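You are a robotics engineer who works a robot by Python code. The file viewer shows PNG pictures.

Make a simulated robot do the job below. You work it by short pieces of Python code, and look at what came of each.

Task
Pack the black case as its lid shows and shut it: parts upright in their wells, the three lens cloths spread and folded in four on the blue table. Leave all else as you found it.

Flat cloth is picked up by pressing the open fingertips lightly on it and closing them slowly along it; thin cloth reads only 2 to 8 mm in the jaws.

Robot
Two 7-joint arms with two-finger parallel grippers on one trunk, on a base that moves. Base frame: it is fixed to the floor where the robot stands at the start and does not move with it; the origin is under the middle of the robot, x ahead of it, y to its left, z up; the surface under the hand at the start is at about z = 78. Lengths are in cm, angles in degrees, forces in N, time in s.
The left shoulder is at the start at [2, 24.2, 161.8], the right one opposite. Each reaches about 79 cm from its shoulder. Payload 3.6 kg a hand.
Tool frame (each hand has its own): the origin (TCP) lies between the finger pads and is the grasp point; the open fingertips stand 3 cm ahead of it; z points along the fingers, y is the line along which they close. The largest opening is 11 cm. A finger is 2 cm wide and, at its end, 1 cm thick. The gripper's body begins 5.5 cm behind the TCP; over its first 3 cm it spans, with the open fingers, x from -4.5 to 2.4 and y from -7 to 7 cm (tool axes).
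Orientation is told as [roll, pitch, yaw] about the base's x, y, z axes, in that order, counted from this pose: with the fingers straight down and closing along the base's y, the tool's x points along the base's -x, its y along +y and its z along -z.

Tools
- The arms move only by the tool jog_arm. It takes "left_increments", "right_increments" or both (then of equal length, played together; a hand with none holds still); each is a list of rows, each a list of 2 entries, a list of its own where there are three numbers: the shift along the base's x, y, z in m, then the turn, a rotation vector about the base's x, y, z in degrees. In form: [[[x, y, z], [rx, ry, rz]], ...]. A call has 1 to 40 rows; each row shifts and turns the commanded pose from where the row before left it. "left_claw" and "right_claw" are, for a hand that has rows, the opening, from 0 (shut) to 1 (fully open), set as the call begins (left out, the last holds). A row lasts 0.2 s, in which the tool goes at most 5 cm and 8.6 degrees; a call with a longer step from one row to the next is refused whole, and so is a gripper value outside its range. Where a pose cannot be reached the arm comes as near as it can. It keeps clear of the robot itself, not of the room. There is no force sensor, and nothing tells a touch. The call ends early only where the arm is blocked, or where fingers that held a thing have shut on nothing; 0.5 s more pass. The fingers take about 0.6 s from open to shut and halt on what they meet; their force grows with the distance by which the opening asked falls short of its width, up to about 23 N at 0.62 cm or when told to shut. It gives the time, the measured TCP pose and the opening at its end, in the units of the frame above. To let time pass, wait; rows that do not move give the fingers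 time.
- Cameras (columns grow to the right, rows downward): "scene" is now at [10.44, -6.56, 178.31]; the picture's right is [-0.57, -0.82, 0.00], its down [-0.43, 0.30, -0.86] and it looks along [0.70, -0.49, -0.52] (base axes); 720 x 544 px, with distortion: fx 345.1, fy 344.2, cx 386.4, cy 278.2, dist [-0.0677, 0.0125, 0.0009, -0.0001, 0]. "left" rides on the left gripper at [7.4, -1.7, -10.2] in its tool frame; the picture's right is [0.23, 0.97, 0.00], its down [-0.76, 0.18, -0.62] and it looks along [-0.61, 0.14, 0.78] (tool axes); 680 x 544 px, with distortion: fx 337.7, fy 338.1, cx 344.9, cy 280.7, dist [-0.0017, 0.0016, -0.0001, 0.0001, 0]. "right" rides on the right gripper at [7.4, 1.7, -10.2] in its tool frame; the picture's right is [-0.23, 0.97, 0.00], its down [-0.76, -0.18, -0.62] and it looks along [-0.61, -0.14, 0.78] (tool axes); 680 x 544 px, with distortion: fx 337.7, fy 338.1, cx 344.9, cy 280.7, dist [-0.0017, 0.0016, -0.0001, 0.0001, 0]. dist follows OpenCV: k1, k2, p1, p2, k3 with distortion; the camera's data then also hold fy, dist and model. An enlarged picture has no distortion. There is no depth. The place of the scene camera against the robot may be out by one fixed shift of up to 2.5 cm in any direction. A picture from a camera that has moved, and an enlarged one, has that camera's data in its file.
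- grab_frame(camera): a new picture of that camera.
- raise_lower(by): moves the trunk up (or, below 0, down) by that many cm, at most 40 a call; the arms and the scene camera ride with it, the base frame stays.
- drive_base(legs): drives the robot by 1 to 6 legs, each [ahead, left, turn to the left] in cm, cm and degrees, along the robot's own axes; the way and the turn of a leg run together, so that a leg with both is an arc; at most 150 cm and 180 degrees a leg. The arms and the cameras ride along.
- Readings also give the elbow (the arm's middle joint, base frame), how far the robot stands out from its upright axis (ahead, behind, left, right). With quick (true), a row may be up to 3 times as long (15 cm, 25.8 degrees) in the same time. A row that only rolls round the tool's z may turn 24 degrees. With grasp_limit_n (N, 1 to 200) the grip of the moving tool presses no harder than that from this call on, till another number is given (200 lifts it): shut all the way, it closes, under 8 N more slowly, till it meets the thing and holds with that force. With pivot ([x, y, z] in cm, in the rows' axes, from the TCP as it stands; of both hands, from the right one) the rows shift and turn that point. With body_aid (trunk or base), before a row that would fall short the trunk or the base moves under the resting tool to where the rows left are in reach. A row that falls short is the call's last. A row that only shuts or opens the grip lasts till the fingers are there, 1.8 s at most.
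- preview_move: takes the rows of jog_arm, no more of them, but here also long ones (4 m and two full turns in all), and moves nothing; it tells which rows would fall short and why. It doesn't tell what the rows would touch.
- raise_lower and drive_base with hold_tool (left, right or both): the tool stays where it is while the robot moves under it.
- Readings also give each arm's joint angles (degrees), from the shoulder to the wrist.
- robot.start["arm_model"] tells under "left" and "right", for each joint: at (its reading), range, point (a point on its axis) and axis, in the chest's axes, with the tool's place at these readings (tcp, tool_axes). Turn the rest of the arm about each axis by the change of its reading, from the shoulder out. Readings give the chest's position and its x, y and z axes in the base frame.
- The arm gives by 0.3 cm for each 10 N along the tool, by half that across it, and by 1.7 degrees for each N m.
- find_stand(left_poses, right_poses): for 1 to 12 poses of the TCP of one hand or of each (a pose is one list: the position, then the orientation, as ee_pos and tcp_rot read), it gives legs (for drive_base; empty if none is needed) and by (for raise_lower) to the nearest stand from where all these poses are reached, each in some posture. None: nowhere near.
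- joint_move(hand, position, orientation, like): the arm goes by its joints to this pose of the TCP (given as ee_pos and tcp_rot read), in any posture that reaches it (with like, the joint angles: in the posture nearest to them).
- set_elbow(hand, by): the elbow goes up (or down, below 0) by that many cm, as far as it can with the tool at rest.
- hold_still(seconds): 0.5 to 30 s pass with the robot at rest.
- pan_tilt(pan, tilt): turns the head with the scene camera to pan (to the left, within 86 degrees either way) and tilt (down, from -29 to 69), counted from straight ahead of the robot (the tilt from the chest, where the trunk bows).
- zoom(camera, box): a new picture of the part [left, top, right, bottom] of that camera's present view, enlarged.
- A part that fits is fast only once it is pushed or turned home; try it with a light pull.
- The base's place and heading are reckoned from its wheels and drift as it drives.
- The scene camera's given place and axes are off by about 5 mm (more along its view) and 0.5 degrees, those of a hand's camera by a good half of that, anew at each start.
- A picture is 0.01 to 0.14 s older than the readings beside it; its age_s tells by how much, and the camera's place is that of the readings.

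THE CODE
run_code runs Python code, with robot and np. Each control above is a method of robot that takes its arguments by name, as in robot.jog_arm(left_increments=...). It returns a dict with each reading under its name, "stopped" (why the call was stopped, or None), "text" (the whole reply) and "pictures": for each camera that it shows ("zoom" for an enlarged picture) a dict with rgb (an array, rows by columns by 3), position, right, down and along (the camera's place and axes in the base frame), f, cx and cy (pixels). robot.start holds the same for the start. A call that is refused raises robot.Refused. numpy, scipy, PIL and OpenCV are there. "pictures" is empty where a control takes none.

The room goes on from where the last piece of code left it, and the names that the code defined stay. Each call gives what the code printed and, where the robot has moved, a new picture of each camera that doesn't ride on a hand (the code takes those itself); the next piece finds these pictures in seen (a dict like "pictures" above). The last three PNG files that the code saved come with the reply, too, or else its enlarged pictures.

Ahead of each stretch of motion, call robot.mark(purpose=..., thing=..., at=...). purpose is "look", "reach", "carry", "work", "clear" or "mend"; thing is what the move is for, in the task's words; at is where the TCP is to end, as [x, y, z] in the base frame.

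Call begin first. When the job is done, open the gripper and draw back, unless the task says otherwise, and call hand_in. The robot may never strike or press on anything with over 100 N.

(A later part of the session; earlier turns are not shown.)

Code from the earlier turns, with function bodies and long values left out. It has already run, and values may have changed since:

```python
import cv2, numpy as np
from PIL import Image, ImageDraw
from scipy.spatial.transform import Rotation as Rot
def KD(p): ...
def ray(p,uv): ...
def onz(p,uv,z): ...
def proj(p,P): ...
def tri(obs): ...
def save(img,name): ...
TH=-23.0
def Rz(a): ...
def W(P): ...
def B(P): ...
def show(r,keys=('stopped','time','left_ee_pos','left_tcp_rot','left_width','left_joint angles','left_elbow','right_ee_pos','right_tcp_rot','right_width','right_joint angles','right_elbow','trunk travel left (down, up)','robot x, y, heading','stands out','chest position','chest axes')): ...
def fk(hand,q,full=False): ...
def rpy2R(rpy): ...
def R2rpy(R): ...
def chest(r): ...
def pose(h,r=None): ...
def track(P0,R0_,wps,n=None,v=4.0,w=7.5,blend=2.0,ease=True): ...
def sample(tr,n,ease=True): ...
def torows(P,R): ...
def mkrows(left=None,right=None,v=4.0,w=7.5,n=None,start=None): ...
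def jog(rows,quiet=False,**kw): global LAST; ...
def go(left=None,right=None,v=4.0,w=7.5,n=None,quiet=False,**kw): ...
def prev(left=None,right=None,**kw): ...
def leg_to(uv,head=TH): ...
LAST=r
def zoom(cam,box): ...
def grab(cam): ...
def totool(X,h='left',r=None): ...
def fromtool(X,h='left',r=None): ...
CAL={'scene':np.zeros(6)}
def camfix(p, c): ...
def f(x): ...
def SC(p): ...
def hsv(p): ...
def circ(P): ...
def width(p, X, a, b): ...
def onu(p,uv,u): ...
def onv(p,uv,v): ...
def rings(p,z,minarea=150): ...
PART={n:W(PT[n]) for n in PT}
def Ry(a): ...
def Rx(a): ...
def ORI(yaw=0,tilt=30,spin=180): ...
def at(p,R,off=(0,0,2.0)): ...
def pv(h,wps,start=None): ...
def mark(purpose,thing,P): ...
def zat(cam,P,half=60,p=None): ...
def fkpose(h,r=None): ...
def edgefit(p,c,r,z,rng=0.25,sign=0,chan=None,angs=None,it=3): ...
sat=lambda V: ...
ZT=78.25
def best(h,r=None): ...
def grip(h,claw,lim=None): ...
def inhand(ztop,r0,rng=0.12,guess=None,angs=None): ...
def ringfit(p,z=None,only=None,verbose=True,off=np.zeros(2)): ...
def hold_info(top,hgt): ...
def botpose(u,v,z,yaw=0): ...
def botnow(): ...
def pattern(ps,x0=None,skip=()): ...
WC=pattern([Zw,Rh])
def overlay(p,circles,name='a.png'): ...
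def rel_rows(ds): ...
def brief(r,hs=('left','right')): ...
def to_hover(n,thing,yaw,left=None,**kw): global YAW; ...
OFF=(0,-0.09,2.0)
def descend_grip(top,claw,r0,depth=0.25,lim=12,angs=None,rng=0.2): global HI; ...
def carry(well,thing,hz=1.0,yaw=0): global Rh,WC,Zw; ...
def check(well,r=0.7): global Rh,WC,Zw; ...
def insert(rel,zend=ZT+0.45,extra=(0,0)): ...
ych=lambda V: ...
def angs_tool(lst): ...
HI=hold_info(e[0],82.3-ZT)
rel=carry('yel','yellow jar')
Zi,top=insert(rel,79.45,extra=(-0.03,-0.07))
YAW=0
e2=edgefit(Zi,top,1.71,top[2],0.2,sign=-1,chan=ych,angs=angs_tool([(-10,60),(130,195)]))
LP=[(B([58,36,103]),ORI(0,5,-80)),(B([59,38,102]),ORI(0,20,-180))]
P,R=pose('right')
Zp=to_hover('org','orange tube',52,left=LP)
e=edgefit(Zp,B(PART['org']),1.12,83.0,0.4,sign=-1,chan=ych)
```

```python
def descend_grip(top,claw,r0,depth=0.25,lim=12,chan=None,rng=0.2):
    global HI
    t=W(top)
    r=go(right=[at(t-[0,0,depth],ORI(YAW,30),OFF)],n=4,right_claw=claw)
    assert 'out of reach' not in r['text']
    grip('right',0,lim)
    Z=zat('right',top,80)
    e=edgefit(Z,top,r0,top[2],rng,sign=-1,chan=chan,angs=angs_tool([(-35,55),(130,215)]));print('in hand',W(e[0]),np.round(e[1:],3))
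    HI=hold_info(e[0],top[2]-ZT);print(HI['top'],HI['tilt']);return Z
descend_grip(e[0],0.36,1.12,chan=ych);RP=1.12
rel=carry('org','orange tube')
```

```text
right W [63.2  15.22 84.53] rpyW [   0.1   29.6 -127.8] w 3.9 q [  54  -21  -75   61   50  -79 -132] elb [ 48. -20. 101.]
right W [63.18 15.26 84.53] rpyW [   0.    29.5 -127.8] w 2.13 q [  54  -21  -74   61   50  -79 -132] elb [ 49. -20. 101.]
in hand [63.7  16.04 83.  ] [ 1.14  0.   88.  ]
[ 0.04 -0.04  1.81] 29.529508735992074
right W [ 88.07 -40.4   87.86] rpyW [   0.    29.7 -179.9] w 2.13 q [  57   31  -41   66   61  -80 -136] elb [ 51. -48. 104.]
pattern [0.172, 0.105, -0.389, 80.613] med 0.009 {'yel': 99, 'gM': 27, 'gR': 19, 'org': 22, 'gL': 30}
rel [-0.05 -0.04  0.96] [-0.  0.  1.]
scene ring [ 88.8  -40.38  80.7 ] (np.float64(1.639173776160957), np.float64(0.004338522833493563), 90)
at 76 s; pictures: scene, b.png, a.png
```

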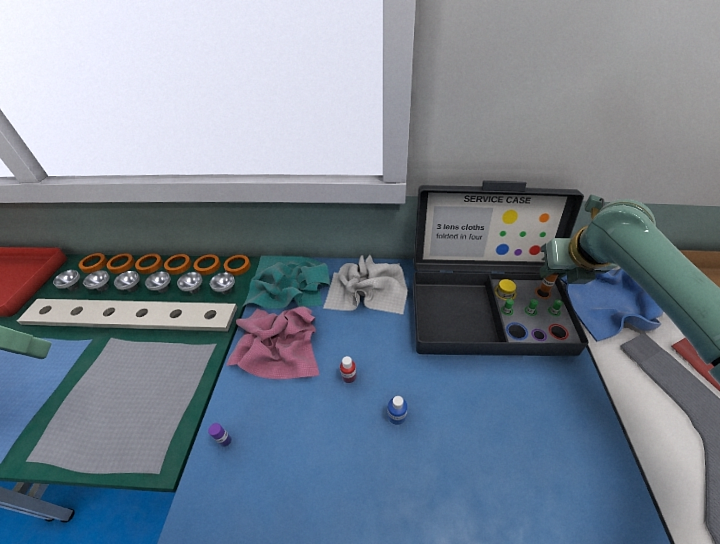

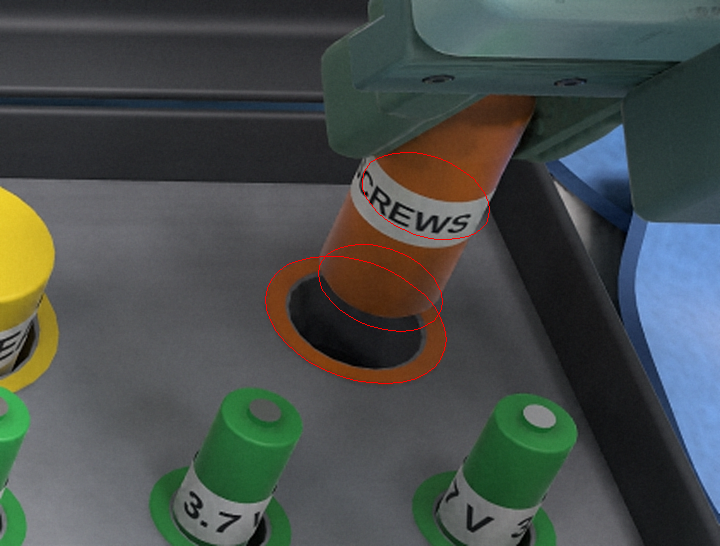

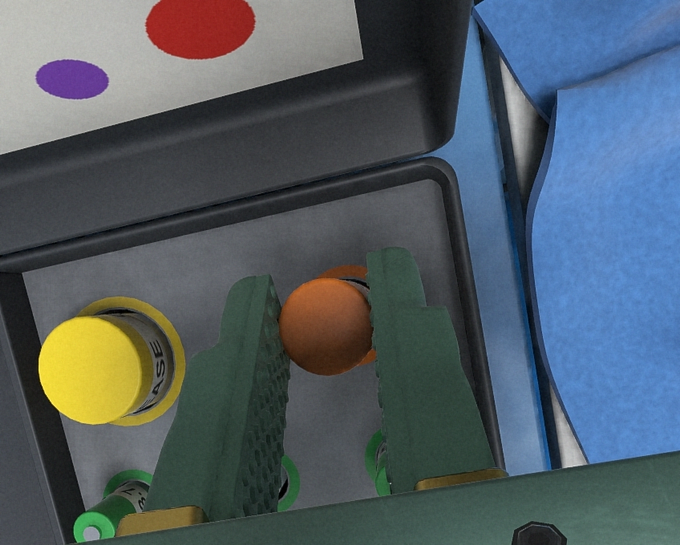

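```python
Zi,top=insert(rel,ZT+0.4,extra=(-0.05,-0.04))
YAW=0
e2=edgefit(Zi,top,1.13,top[2],0.2,sign=-1,chan=ych,angs=angs_tool([(10,55),(130,180)]));print(totool(e2[0],'right'),e2[1:])
A=zat('scene',B(WC['org']+[0,0,1]),32,SC(grab('scene')))
ok=abs(e2[1]-1.14)<0.03 and abs(botnow()[0][2]-ZT-0.4)<0.2
if ok:
    mark('clear','orange tube',np.array(LAST['right_ee_pos'])+[0,0,4])
    grip('right',0.28)
    Zp=to_hover('pur','purple tube',57)
    pch=lambda V:V[...,0]-V[...,1]
    e=edgefit(Zp,B(PART['pur']),0.91,82.7,0.4,sign=-1,chan=pch);print(W(e[0]),e[1:],PART['pur'])
```

```text
right W [ 88.05 -40.26  84.95] rpyW [   0.    29.7 -179.8] w 2.13 q [  56   29  -42   62   59  -74 -139] elb [ 51. -47. 103.]
bottom [ 88.98 -40.21  78.66]
[ 0.05 -0.1   1.8 ] (np.float64(1.1372240610684656), np.float64(0.0021595779171121876), 48)
right W [ 88.1  -40.22  84.9 ] rpyW [   0.    29.7 -179.8] w 3.12 q [  56   29  -42   62   59  -74 -139] elb [ 51. -47. 103.]
right W [57.3  15.66 88.01] rpyW [   0.2   29.9 -123. ] w 3.12 q [  52  -20  -76   77   52  -92 -124] elb [ 48. -21. 100.]
[57.87 16.42 82.7 ] (np.float64(0.9278101501838382), np.float64(0.0015408310673430958), 90) [57.86 16.51 82.7 ]
at 82 s; pictures: scene, 194_zoom.png, 196_zoom.png, 200_zoom.png
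```

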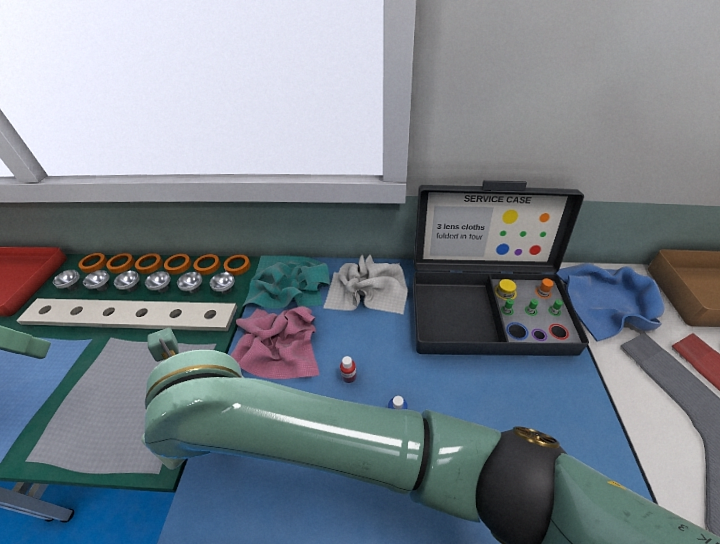

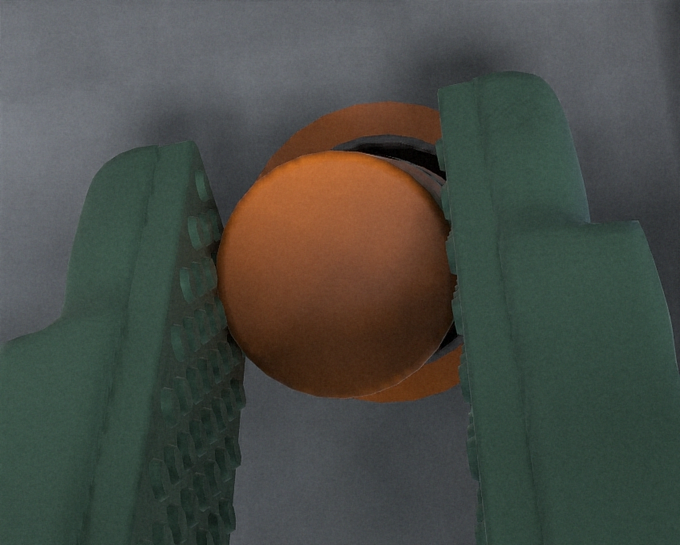

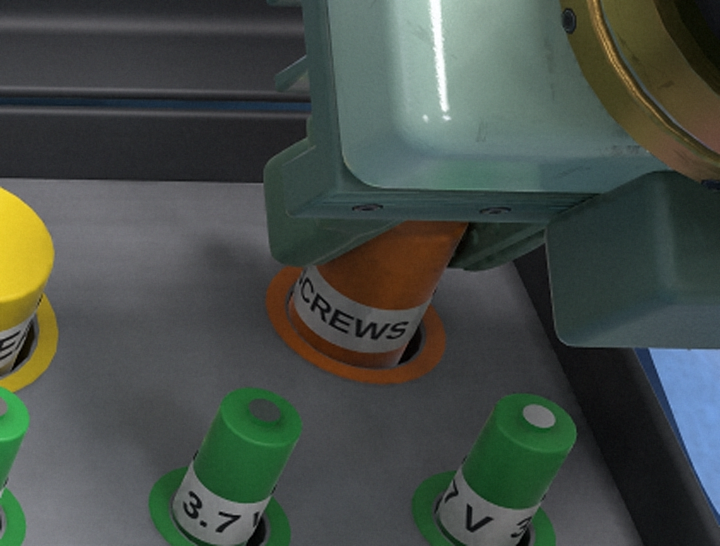

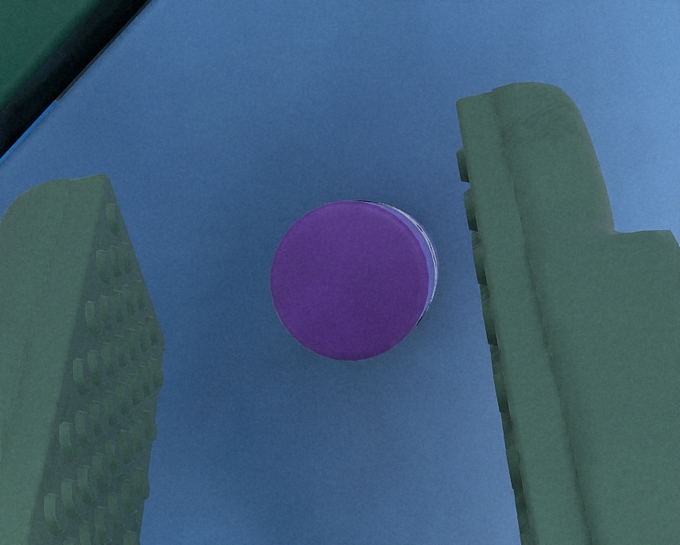

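```python
top=e[0].copy();top[2]=82.85
descend_grip(top,0.33,0.92,chan=pch);RP=0.91
rel=carry('pur','purple tube')
```

```text
right W [57.48 15.51 84.31] rpyW [  -0.1   30.3 -123.2] w 3.61 q [  50  -19  -79   72   48  -84 -128] elb [ 47. -21.  99.]
right W [57.47 15.61 84.31] rpyW [  -0.2   30.2 -123.2] w 1.74 q [  50  -19  -78   72   48  -84 -128] elb [ 47. -21.  99.]
in hand [57.97 16.41 82.85] [ 0.93  0.   88.  ]
[ 0.05 -0.02  1.76] 30.21506889805766
right W [ 77.26 -36.45  87.68] rpyW [  0.   30.5 180. ] w 1.74 q [  40   40  -39  101   59  -93 -114] elb [ 44. -52. 100.]
pattern [0.147, 0.032, -0.491, 80.629] med 0.012 {'yel': 82, 'gM': 111, 'pur': 24, 'blue': 54, 'gR': 110, 'org': 43, 'red': 139, 'gL': 109}
rel [-0.03  0.06  0.98] [-0.01  0.    1.  ]
scene ring [ 78.01 -36.53  80.7 ] (np.float64(1.4420943687244314), np.float64(0.00330655915421052), 90)
at 89 s; pictures: scene, b.png, a.png
```

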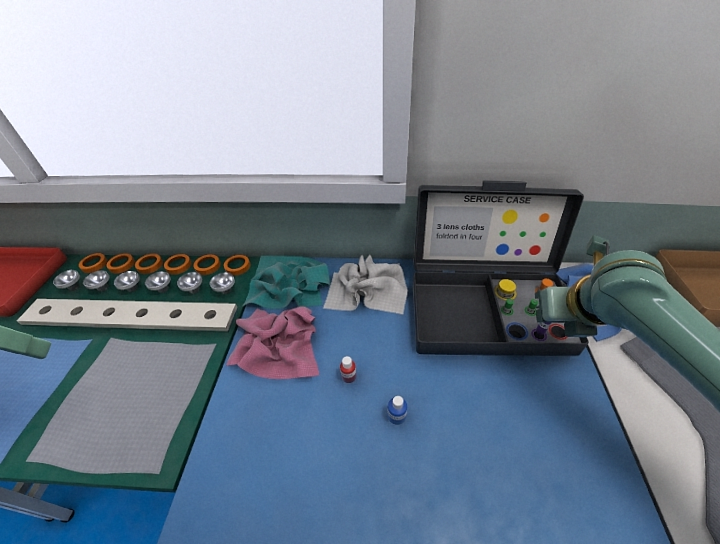

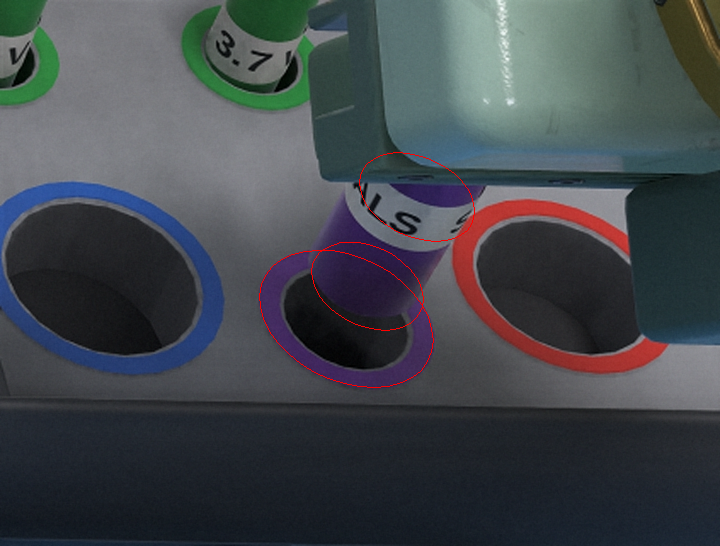

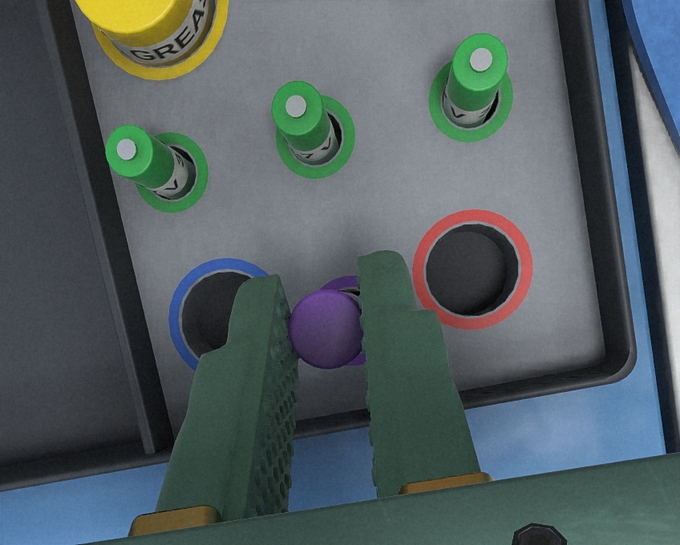

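```python
Zi,top=insert(rel,ZT+0.35,extra=(-0.05,-0.06))
YAW=0
e2=edgefit(Zi,top,0.93,top[2],0.2,sign=-1,chan=lambda V:V[...,2]-V[...,1],angs=angs_tool([(10,55),(130,180)]));print(totool(e2[0],'right'),e2[1:])
A=zat('scene',B(WC['pur']+[0,0,1]),32,SC(grab('scene')))
ok=abs(e2[1]-0.93)<0.03 and abs(botnow()[0][2]-ZT-0.35)<0.2
if ok:
    mark('clear','purple tube',np.array(LAST['right_ee_pos'])+[0,0,4])
    grip('right',0.26)
    Zp=to_hover('red','red bottle',20)
    wch=lambda V:V.min(-1)
    e=edgefit(Zp,B(PART['red']),0.8,83.3,0.4,sign=-1,chan=wch);print(W(e[0]),e[1:],PART['red'])
```

```text
right W [ 77.18 -36.44  84.67] rpyW [  0.   30.5 180. ] w 1.74 q [  38   39  -40   98   55  -87 -116] elb [ 43. -52.  99.]
bottom [ 78.15 -36.4   78.62]
[ 0.08 -0.08  1.73] (np.float64(0.9243884642580619), np.float64(0.00722349793674848), 48)
right W [ 77.21 -36.44  84.72] rpyW [  0.1  30.5 180. ] w 2.83 q [  38   39  -40   98   55  -87 -116] elb [ 43. -52.  99.]
right W [68.97 -1.85 88.53] rpyW [  -0.1   29.8 -159.9] w 2.83 q [  48    0  -62   92   50 -110  -98] elb [ 49. -31.  97.]
[69.86 -1.57 83.3 ] (np.float64(0.8306150280218176), np.float64(0.008140518983092204), 90) [69.84 -1.61 83.3 ]
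at 94 s; pictures: scene, 214_zoom.png, 216_zoom.png, 220_zoom.png
```

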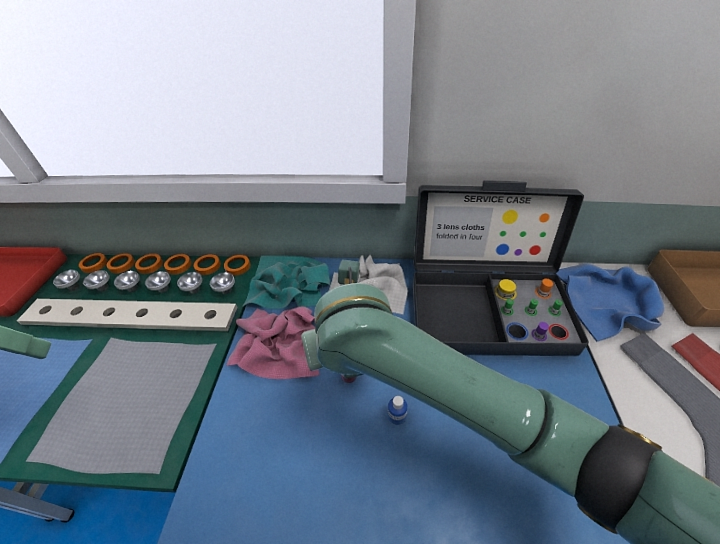

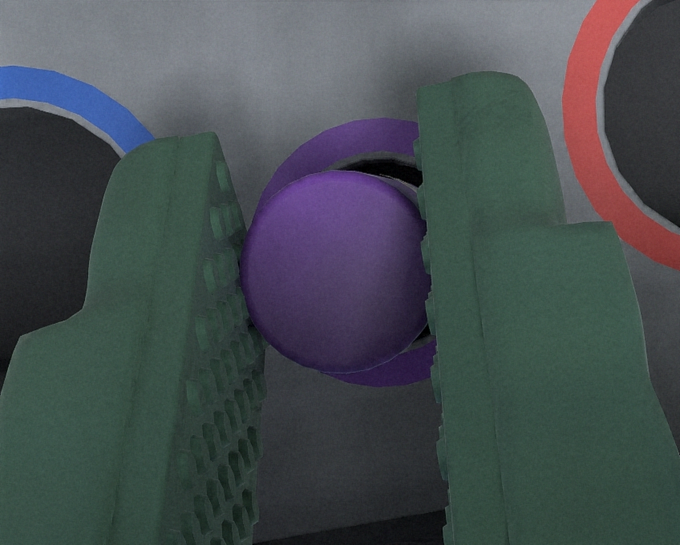

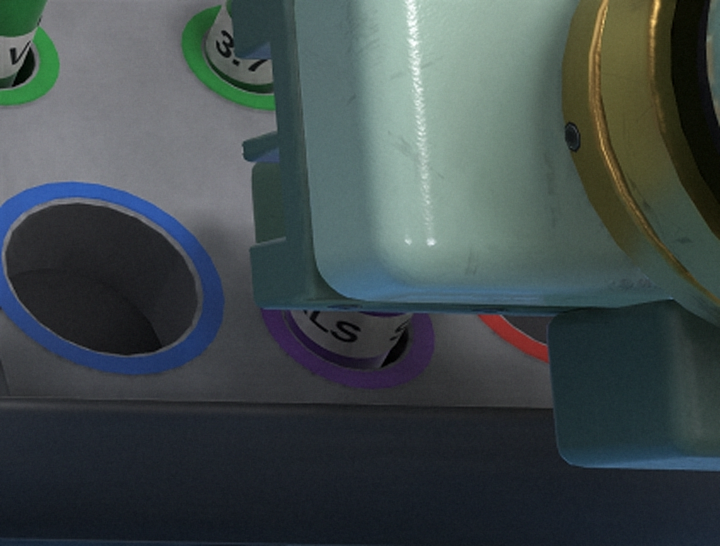

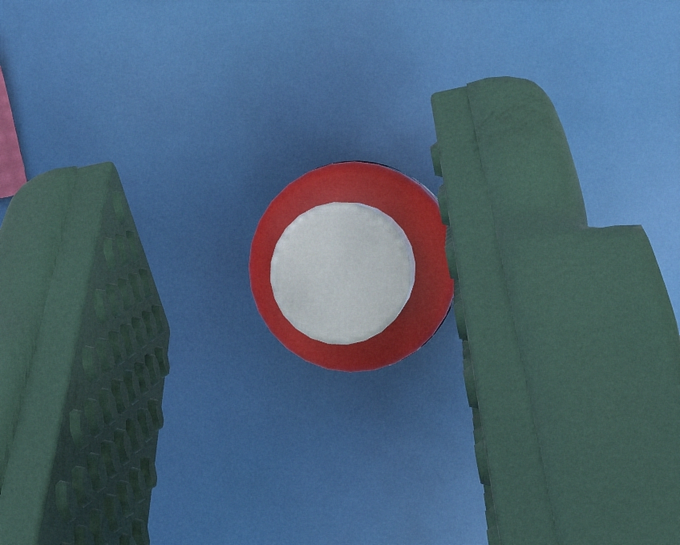

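```python
top=e[0].copy();top[2]=83.35
Z=descend_grip(top,0.3,0.82,depth=-0.15,lim=16,chan=wch);RP=1.33
rel=carry('red','red bottle')
```

```text
right W [68.92 -2.03 85.21] rpyW [  -0.1   29.8 -159.9] w 3.33 q [  47    1  -65   89   46 -102 -100] elb [ 49. -32.  97.]
right W [68.91 -2.09 85.24] rpyW [  -0.    30.  -160.1] w 1.48 q [  47    1  -65   89   46 -102 -100] elb [ 49. -32.  97.]
in hand [69.79 -1.7  83.35] [ 0.83  0.   88.  ]
[-0.1  -0.04  2.14] 29.9986455508863
right W [ 78.16 -40.47  88.57] rpyW [   0.    29.8 -179.8] w 1.48 q [  38   41  -31   98   63  -93 -122] elb [ 43. -53. 100.]
pattern [0.159, 0.016, -0.494, 80.642] med 0.012 {'yel': 83, 'gM': 113, 'pur': 15, 'blue': 75, 'gR': 114, 'org': 88, 'red': 17, 'gL': 106}
rel [0.06 0.11 0.95] [ 0. -0.  1.]
scene ring [ 78.84 -40.52  80.7 ] (np.float64(1.837180042583737), np.float64(0.007400873520030937), 90)
at 100 s; pictures: scene, b.png, a.png
```

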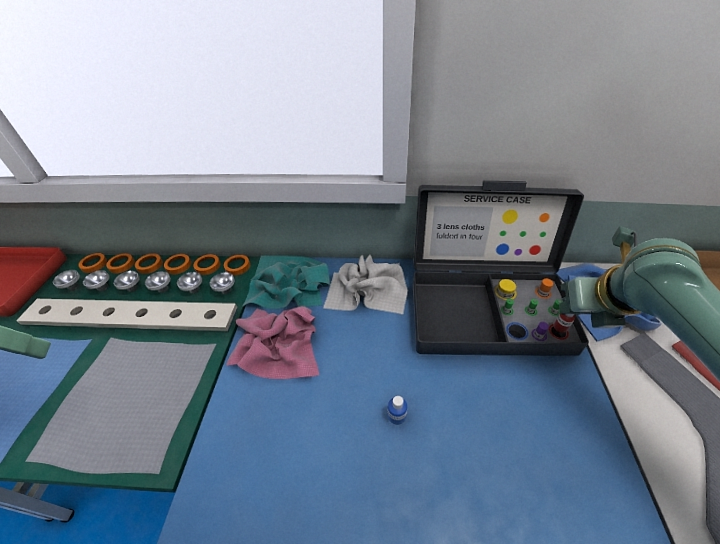

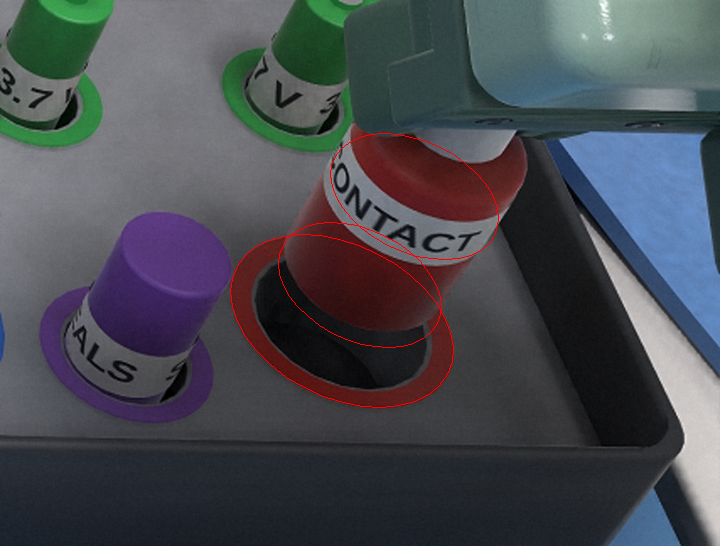

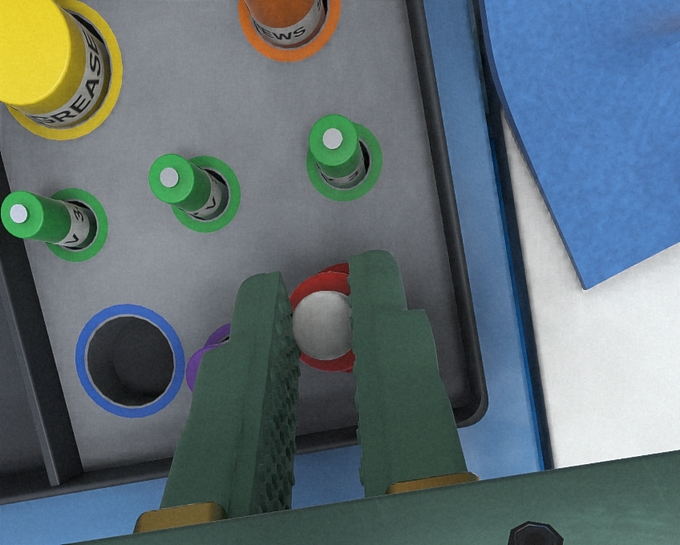

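```python
P_,R_=best('right');top_=P_+R_@HI['top'];Zi=zat('right',top_,70)
rch=lambda V:V[...,0]-V[...,1]
b=edgefit(Zp,top,1.33,83.35-1.8,0.2,sign=-1,chan=rch,angs=angs_tool([(-20,220)]));print('table',W(b[0]),b[1:],W(edgefit(Zp,top,0.82,83.35,0.2,sign=-1,chan=wch)[0]))
c_=edgefit(Zi,top_,0.82,top_[2],0.15,sign=-1,chan=wch,angs=np.r_[-30:55:2,130:215:2]+TH);print(W(c_[0]),c_[1:])
overlay(Zi,[(c_[0],0.82),(c_[0]-[0,0,1.8],b[1]),(B(WC['red']),1.84)])
```

```text
table [69.85 -1.56 81.55] (np.float64(1.3240401388000584), np.float64(0.0023998592385992), 120) [69.86 -1.58 83.35]
[ 79.1  -40.38  86.7 ] (np.float64(0.8281767288670602), np.float64(0.002336560060808013), 86)
at 100 s; pictures: a.png
```

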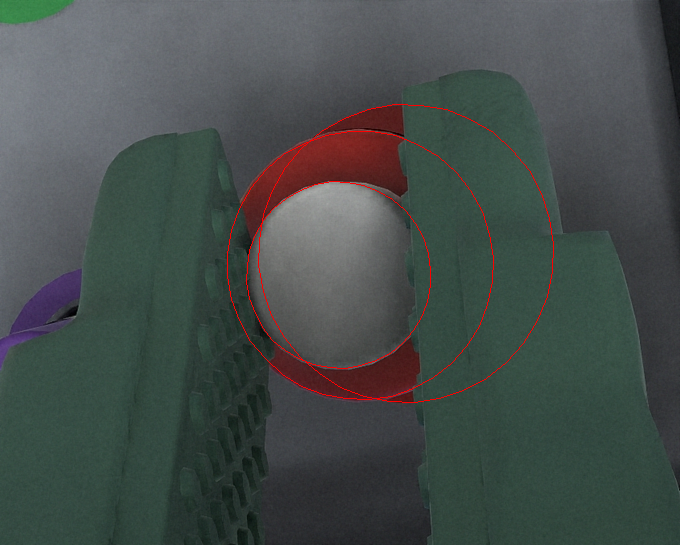

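```python
Zi,top=insert(rel,ZT+0.3,extra=(-0.03,-0.03))
YAW=0
e2=edgefit(Zi,top,0.82,top[2],0.15,sign=-1,chan=wch,angs=angs_tool([(-30,55),(130,215)]));print(totool(e2[0],'right'),e2[1:])
A=zat('scene',B(WC['red']+[0,0,1]),32,SC(grab('scene')))
ok=abs(e2[1]-0.828)<0.02 and abs(botnow()[0][2]-ZT-0.3)<0.2
if ok:
    mark('clear','red bottle',np.array(LAST['right_ee_pos'])+[0,0,4])
    grip('right',0.21)
    Zp=to_hover('blue','blue bottle',15)
    e=edgefit(Zp,B(PART['blue']),0.85,83.4,0.35,sign=-1,chan=wch);print(W(e[0]),e[1:],PART['blue'])
```

```text
right W [ 78.08 -40.46  85.57] rpyW [   0.    29.8 -179.8] w 1.48 q [  36   40  -32   95   59  -87 -125] elb [ 42. -53.  99.]
bottom [ 79.02 -40.39  78.6 ]
[-0.11 -0.07  2.09] (np.float64(0.8259080396353676), np.float64(0.002334129600317758), 86)
right W [ 78.02 -40.46  85.61] rpyW [   0.    29.8 -179.8] w 2.26 q [  36   40  -32   95   59  -88 -124] elb [ 42. -53.  99.]
right W [ 62.05 -10.36  88.67] rpyW [   0.2   30.2 -165. ] w 2.26 q [  35   11  -58  118   53 -127  -86] elb [ 44. -37.  93.]
[63.14 -9.98 83.4 ] (np.float64(0.8303664205438765), np.float64(0.008860582789942506), 90) [ 63.1  -10.08  83.4 ]
at 104 s; pictures: scene, 236_zoom.png, 238_zoom.png, 242_zoom.png
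```

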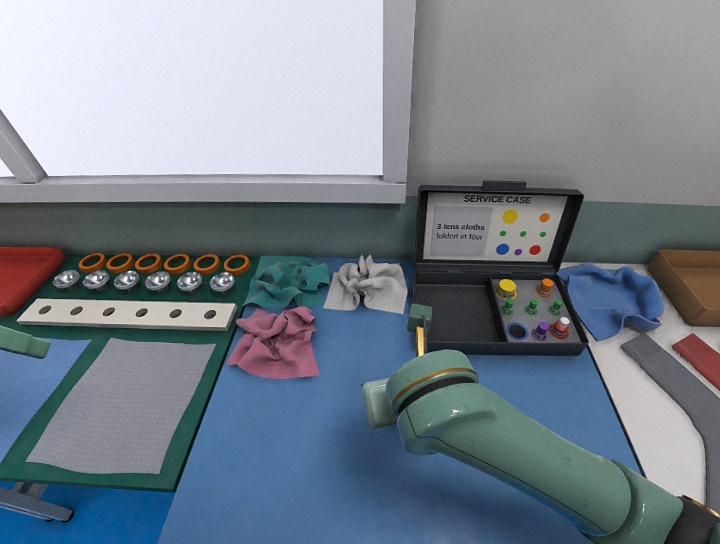

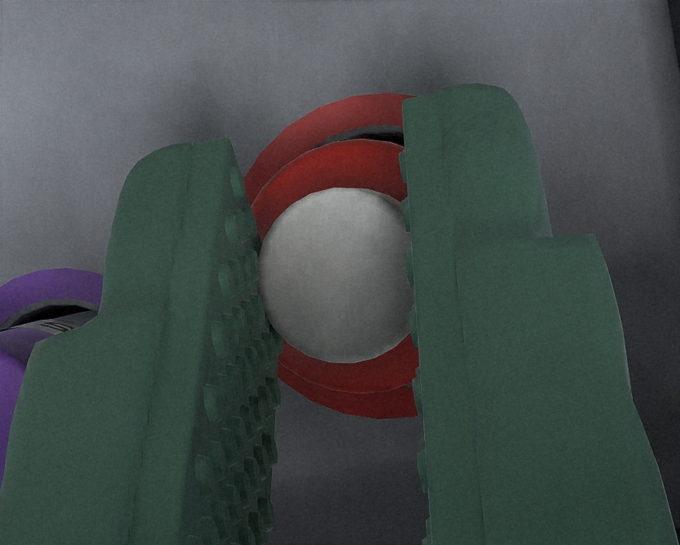

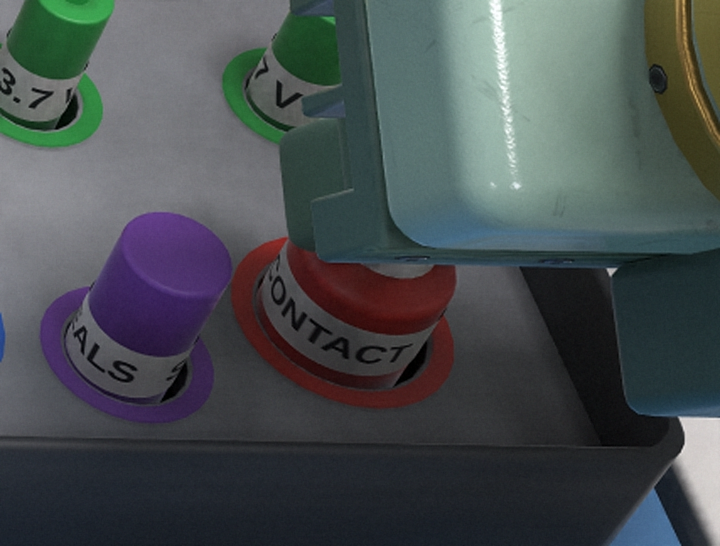

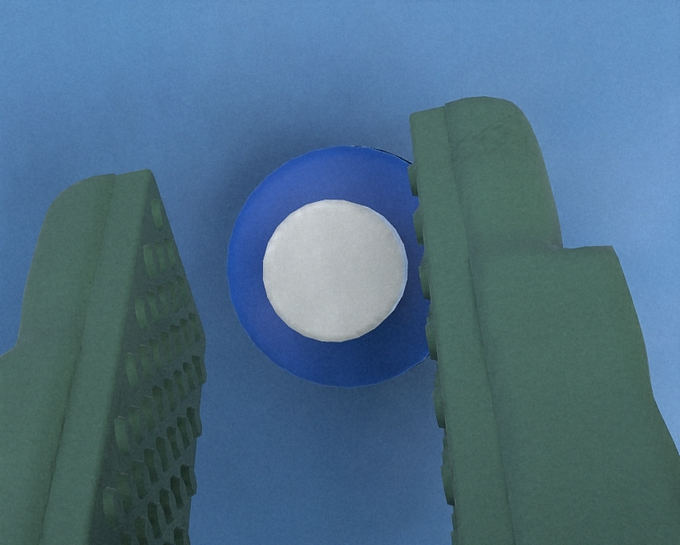

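```python
top=e[0].copy();top[2]=83.45
Z=descend_grip(top,0.3,0.82,depth=-0.15,lim=16,chan=wch);RP=1.53
rel=carry('blue','blue bottle')
```

```text
right W [ 62.25 -10.35  85.34] rpyW [  -0.4   29.8 -165.3] w 3.28 q [  35   14  -62  114   47 -116  -89] elb [ 44. -39.  93.]
right W [ 62.23 -10.32  85.33] rpyW [  -0.2   30.2 -165.2] w 1.46 q [  35   14  -62  114   46 -116  -89] elb [ 44. -39.  93.]
in hand [63.16 -9.98 83.45] [ 0.82  0.   88.  ]
[-0.09 -0.07  2.15] 30.233342727958288
right W [ 78.05 -32.54  88.74] rpyW [  0.   30.3 180. ] w 1.46 q [  40   30  -34  100   57 -102 -113] elb [ 45. -48.  98.]
pattern [0.104, 0.059, -0.466, 80.611] med 0.01 {'yel': 86, 'gM': 109, 'pur': 86, 'blue': 18, 'gR': 104, 'org': 47, 'red': 120, 'gL': 97}
rel [ 0.06 -0.01  1.08] [-0. -0.  1.]
scene ring [ 78.78 -32.54  80.7 ] (np.float64(2.0404182423579607), np.float64(0.005940992323424377), 90)
at 109 s; pictures: scene, b.png, a.png
```

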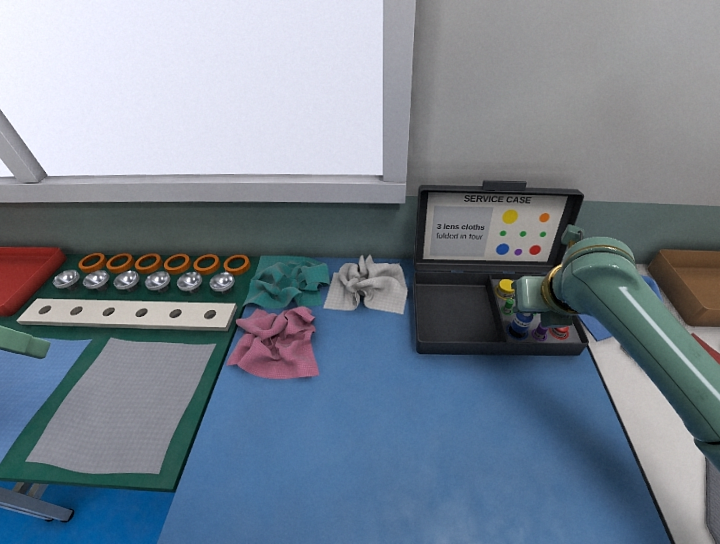

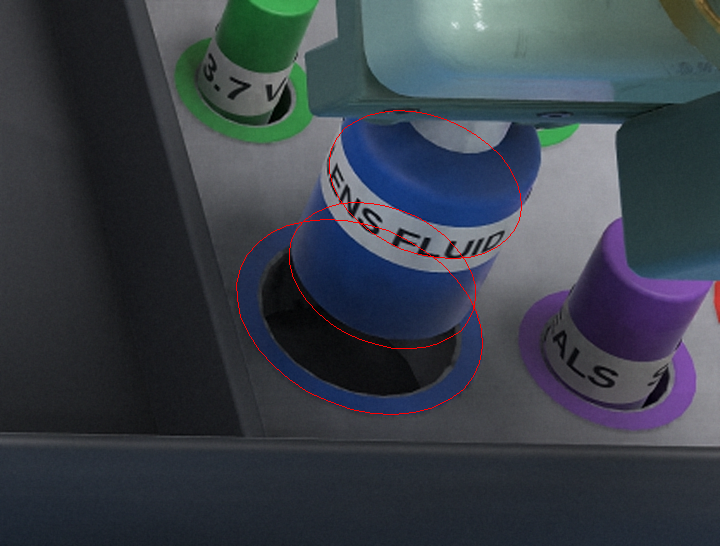

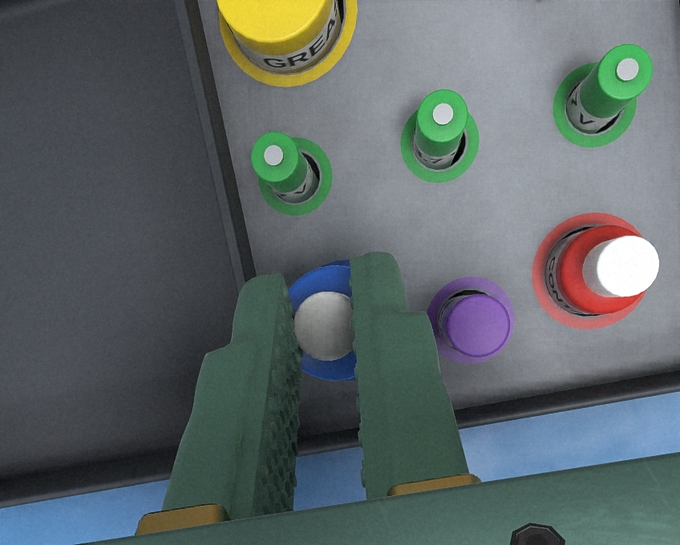

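```python
Zi,top=insert(rel,ZT+0.35,extra=(-0.03,-0.03))
YAW=0
e2=edgefit(Zi,top,0.82,top[2],0.15,sign=-1,chan=wch,angs=angs_tool([(-30,55),(130,215)]));print(totool(e2[0],'right'),e2[1:])
A=zat('scene',B(WC['blue']+[0,0,1]),32,SC(grab('scene')))
ok=abs(e2[1]-0.825)<0.02 and abs(botnow()[0][2]-ZT-0.35)<0.2
if ok:
    mark('clear','blue bottle',np.array(LAST['right_ee_pos'])+[0,0,4])
    grip('right',0.21)
Cp=SC(zoom('scene',[215,295,335,386]));Ct=SC(zoom('scene',[235,235,415,330]))
```

```text
right W [ 77.94 -32.41  85.58] rpyW [   0.    30.3 -179.9] w 1.46 q [  38   30  -36   97   53  -96 -115] elb [ 44. -48.  97.]
bottom [ 78.93 -32.36  78.5 ]
[-0.1  -0.07  2.12] (np.float64(0.823710012395391), np.float64(0.002105011472044227), 86)
right W [ 77.96 -32.4   85.63] rpyW [   0.1   30.  -179.9] w 2.26 q [  38   30  -36   97   53  -96 -115] elb [ 44. -48.  97.]
at 111 s; pictures: scene, 258_zoom.png, 260_zoom.png, 261_zoom.png
```

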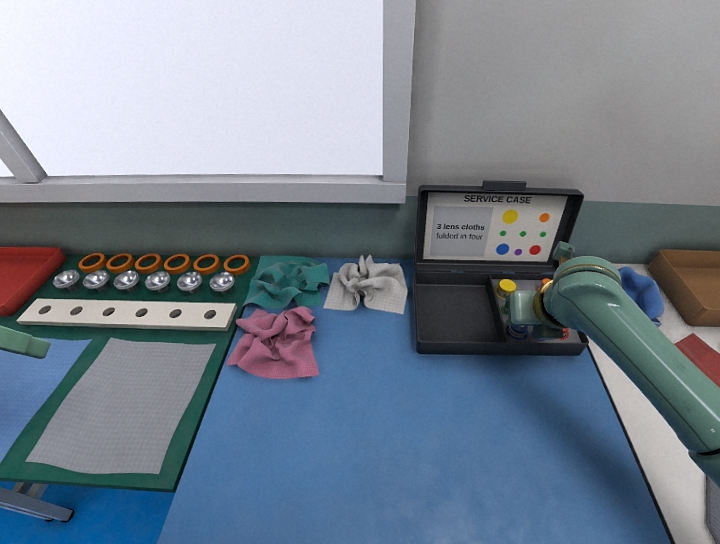

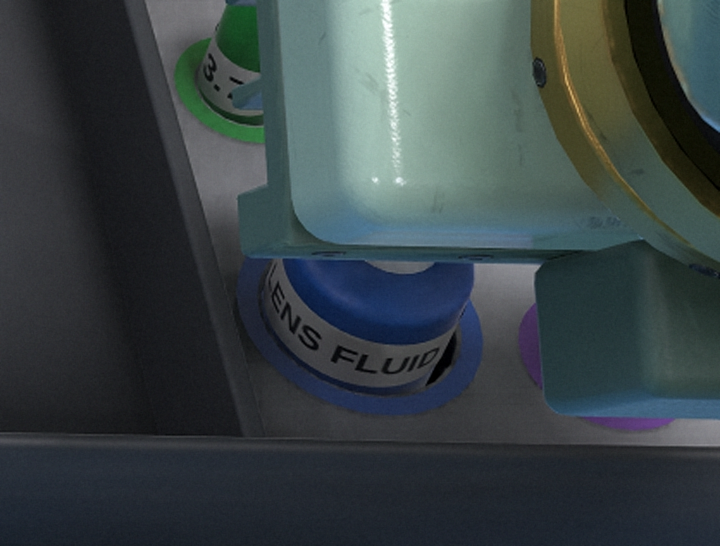

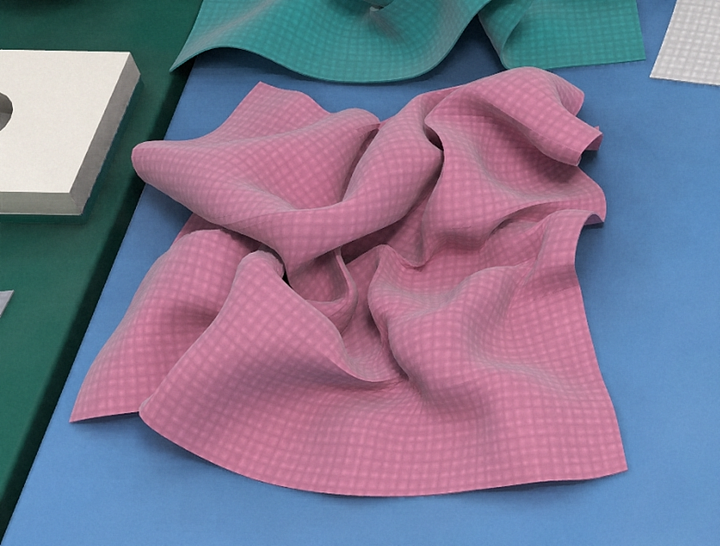

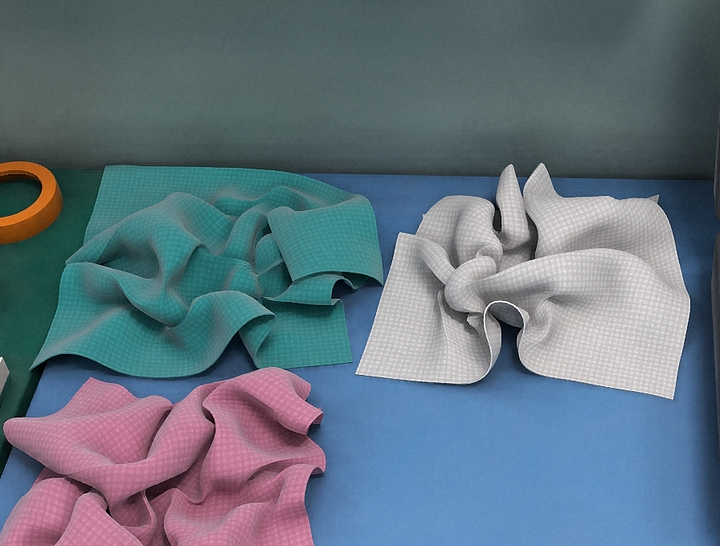

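```python
def topview(p,u0,u1,v0,v1,z=None,s=18,name='a.png',marks=(),grid=5):
    z=ZT+0.2 if z is None else z
    us=np.arange(u1,u0,-1/s);vs=np.arange(v1,v0,-1/s)
    U,V=np.meshgrid(us,vs,indexing='ij')
    uv=proj(p,B(np.c_[U.ravel(),V.ravel(),np.full(U.size,z)])).reshape(*U.shape,2).astype(np.float32)
    img=cv2.remap(np.ascontiguousarray(p['rgb']),uv[...,0],uv[...,1],cv2.INTER_LINEAR)
    if name:
        im=Image.fromarray(img);d=ImageDraw.Draw(im,'RGBA')
        for u in np.arange(np.ceil(u0/grid)*grid,u1,grid):
            y=(u1-u)*s;d.line([(0,y),(im.width,y)],fill=(255,255,0,70));d.text((2,y),'%d'%u,fill=(255,255,0))
        for v in np.arange(np.ceil(v0/grid)*grid,v1,grid):
            x=(v1-v)*s;d.line([(x,0),(x,im.height)],fill=(255,255,0,70));d.text((x+2,2),'%d'%v,fill=(255,255,0))
        for m in marks:
            x,y=(v1-m[1])*s,(u1-m[0])*s;d.ellipse([x-3,y-3,x+3,y+3],outline=(255,0,0))
        im.save(name)
    return img
Call=SC(zoom('scene',[205,235,425,400]))
topview(Call,64,106,-16,26)
print('pink',W(onz(Cp,[(70,421),(628,470),(261,82),(140,415)],ZT+0.2)))
print('teal',W(onz(Ct,[(30,370),(352,362),(105,166)],ZT+0.2)))
print('white',W(onz(Ct,[(355,374),(673,399)],ZT+0.2)))
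Lh=grab('left');save(Lh['rgb'],'b.png')
```

```text
pink [[70.98 20.9  78.45]
 [69.88  3.61 78.45]
 [84.43 19.01 78.45]
 [71.25 18.84 78.45]]
teal [[ 84.83  22.35  78.45]
 [ 85.92   5.68  78.45]
 [100.8   23.03  78.45]]
white [[ 85.12   5.39  78.45]
 [ 83.99 -11.15  78.45]]
at 111 s; pictures: a.png, b.png
```

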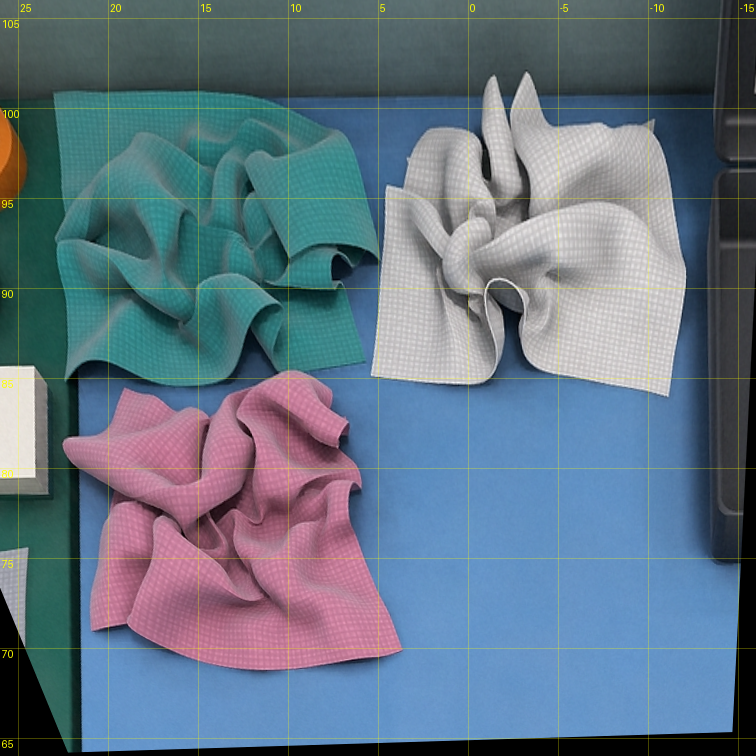

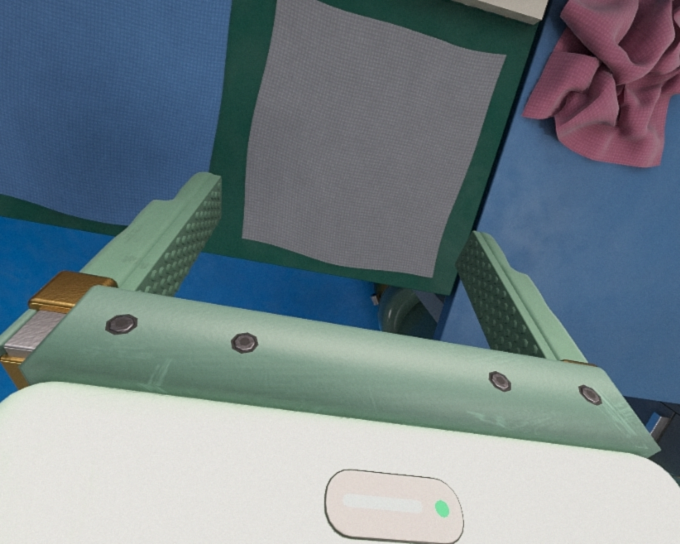

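```python
P,R=pose('right')
mark('clear','blue bottle',P+B([-6,2,9]))
go(right=[(P+[0,0,4],R),(P+B([-6,2,9]),R)])
x,y,h=LAST['robot x, y, heading'];print(W([x,y,0]),h)
leg=leg_to((20.3,3.0));print(leg)
mark('reach','pink lens cloth',B([71,4.7,81]))
r=robot.drive_base(legs=[leg]);LAST=r;brief(r)
x,y,h=r['robot x, y, heading'];print(W([x,y,0]),h,W(r['chest position']))
def SC(p):
    q=dict(p);q['head']=LAST['robot x, y, heading'][2];return camfix(q,CAL['scene'])
Call=SC(zoom('scene',[270,235,490,400]))
topview(Call,64,106,-16,26)
Cw=SC(zoom('scene',[470,255,670,370]));save(Cw['rgb'],'b.png')
```

```text
right W [ 72.   -30.46  94.57] rpyW [  0.   30.1 180. ] w 2.26 q [  39   32  -32  118   70 -124  -94] elb [ 45. -49.  98.]
[ 20.17 -10.21   0.  ] -21.6
[0.288583054939849, 13.207252675351182, -1.3999999999999986]
left W [ 60.42  49.74 101.99] rpyW [  0.   19.9 178.5] w 11.0 q [   7   56   27  121  115 -138 -117] elb [ 30.  53. 103.]
right W [ 71.54 -19.03  94.64] rpyW [  0.   30.  178.4] w 2.26 q [  39   32  -32  118   71 -125  -94] elb [ 44. -37.  98.]
[20.61  2.58  0.  ] -23.5 [ 25.64   2.73 120.18]
at 114 s; pictures: scene, a.png, b.png
```

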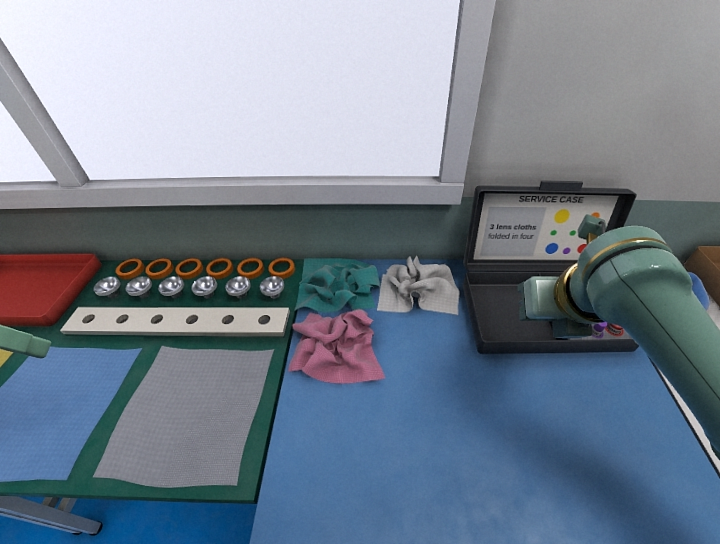

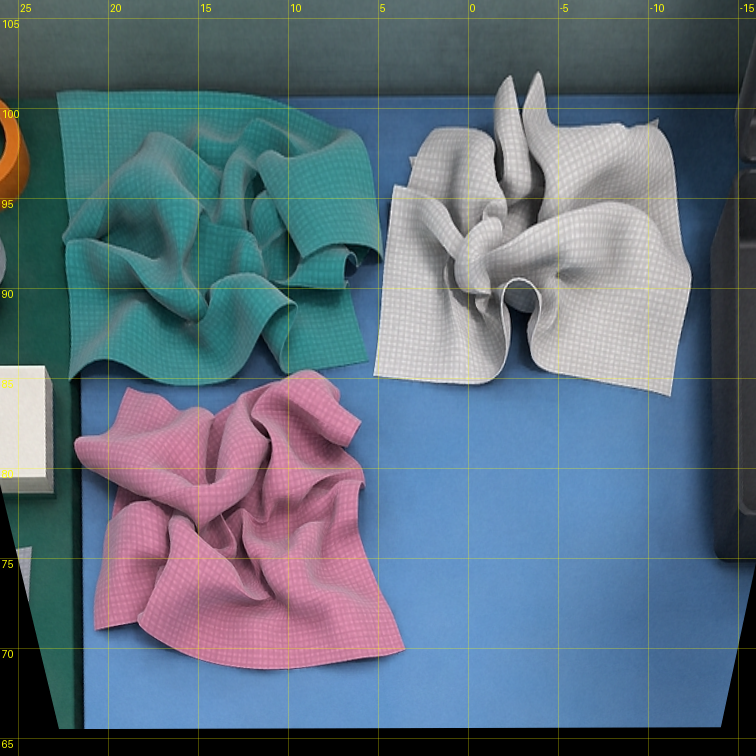

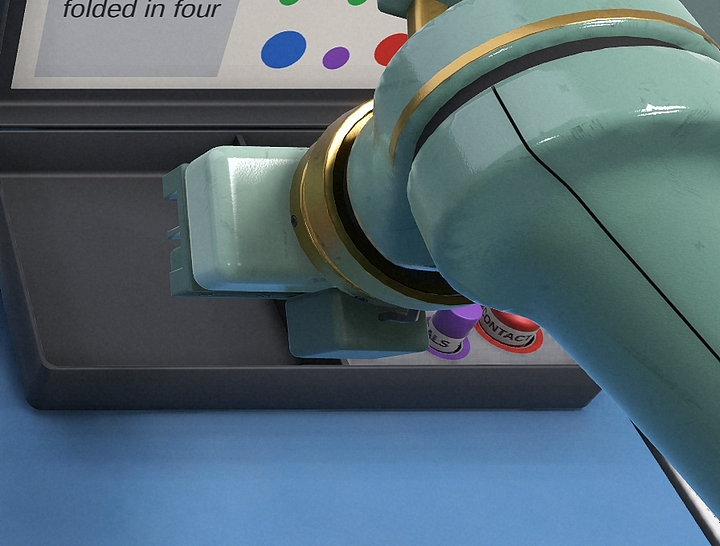

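```python
VL=ORI(0,0,-90);VR=ORI(0,0,90)
def tip(p,R): return at(p,R,(0,0,3.0))
def pv2(Ls,Rs):
    out={}
    for h,wps in(('left',Ls),('right',Rs)):
        if wps is None: continue
        P,R=pose(h);rows=[]
        for P1,R1 in wps:
            rows.append([list(map(float,(P1-P)/100)),list(map(float,Rot.from_matrix(R1@R.T).as_rotvec(degrees=True)))]);P,R=P1,R1
        out[h+'_increments']=rows
    t=robot.preview_move(**out)['text'];print(t);return t
Ls=[tip(p,VL) for p in [(73,19.9,84),(73,19.9,78.2),(73,18,95),(76,14.5,106),(79,15,103),(54,15,79),(53,15,78.2),(56,15,85),(66,15,90),(78,15,80)]]
Rs=[tip(p,VR) for p in [(71.8,5.5,84),(71.8,5.5,78.2),(72,1,95),(76,-6.5,106),(79,-7,103),(54,-7,79),(53,-7,78.2),(56,-7,85),(66,-7,90),(78,-7,80)]]
pv2(Ls,Rs)
```

```text
every row is in reach
at 114 s; pictures: scene
```

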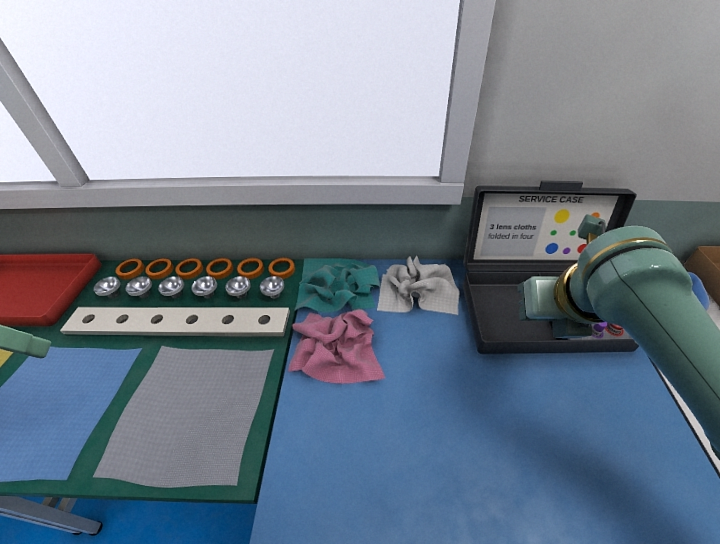

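```python
mark('reach','pink lens cloth',tip((71.8,5.5,78.2),VR)[0])
go(left=[tip((72.5,21.5,86),VL),tip((73,19.9,82),VL)],right=[tip((71.6,3.5,86),VR),tip((71.8,5.5,82),VR)],left_claw=0.28,right_claw=0.28)
Lh=grab('left');Rh=grab('right');save(Lh['rgb'],'a.png');save(Rh['rgb'],'b.png')
As=SC(zoom('scene',[250,280,430,416]));save(As['rgb'],'c.png')
```

```text
left W [73.04 19.8  85.07] rpyW [  0.1   0.1 -90.2] w 3.12 q [  52   23  -48   84   91 -127   -4] elb [ 50.  37. 100.]
right W [71.79  5.44 85.02] rpyW [-0.2  0.1 90. ] w 3.07 q [  59   -6  -57   63   81 -122    4] elb [ 53. -16. 102.]
at 118 s; pictures: scene, a.png, b.png, c.png
```

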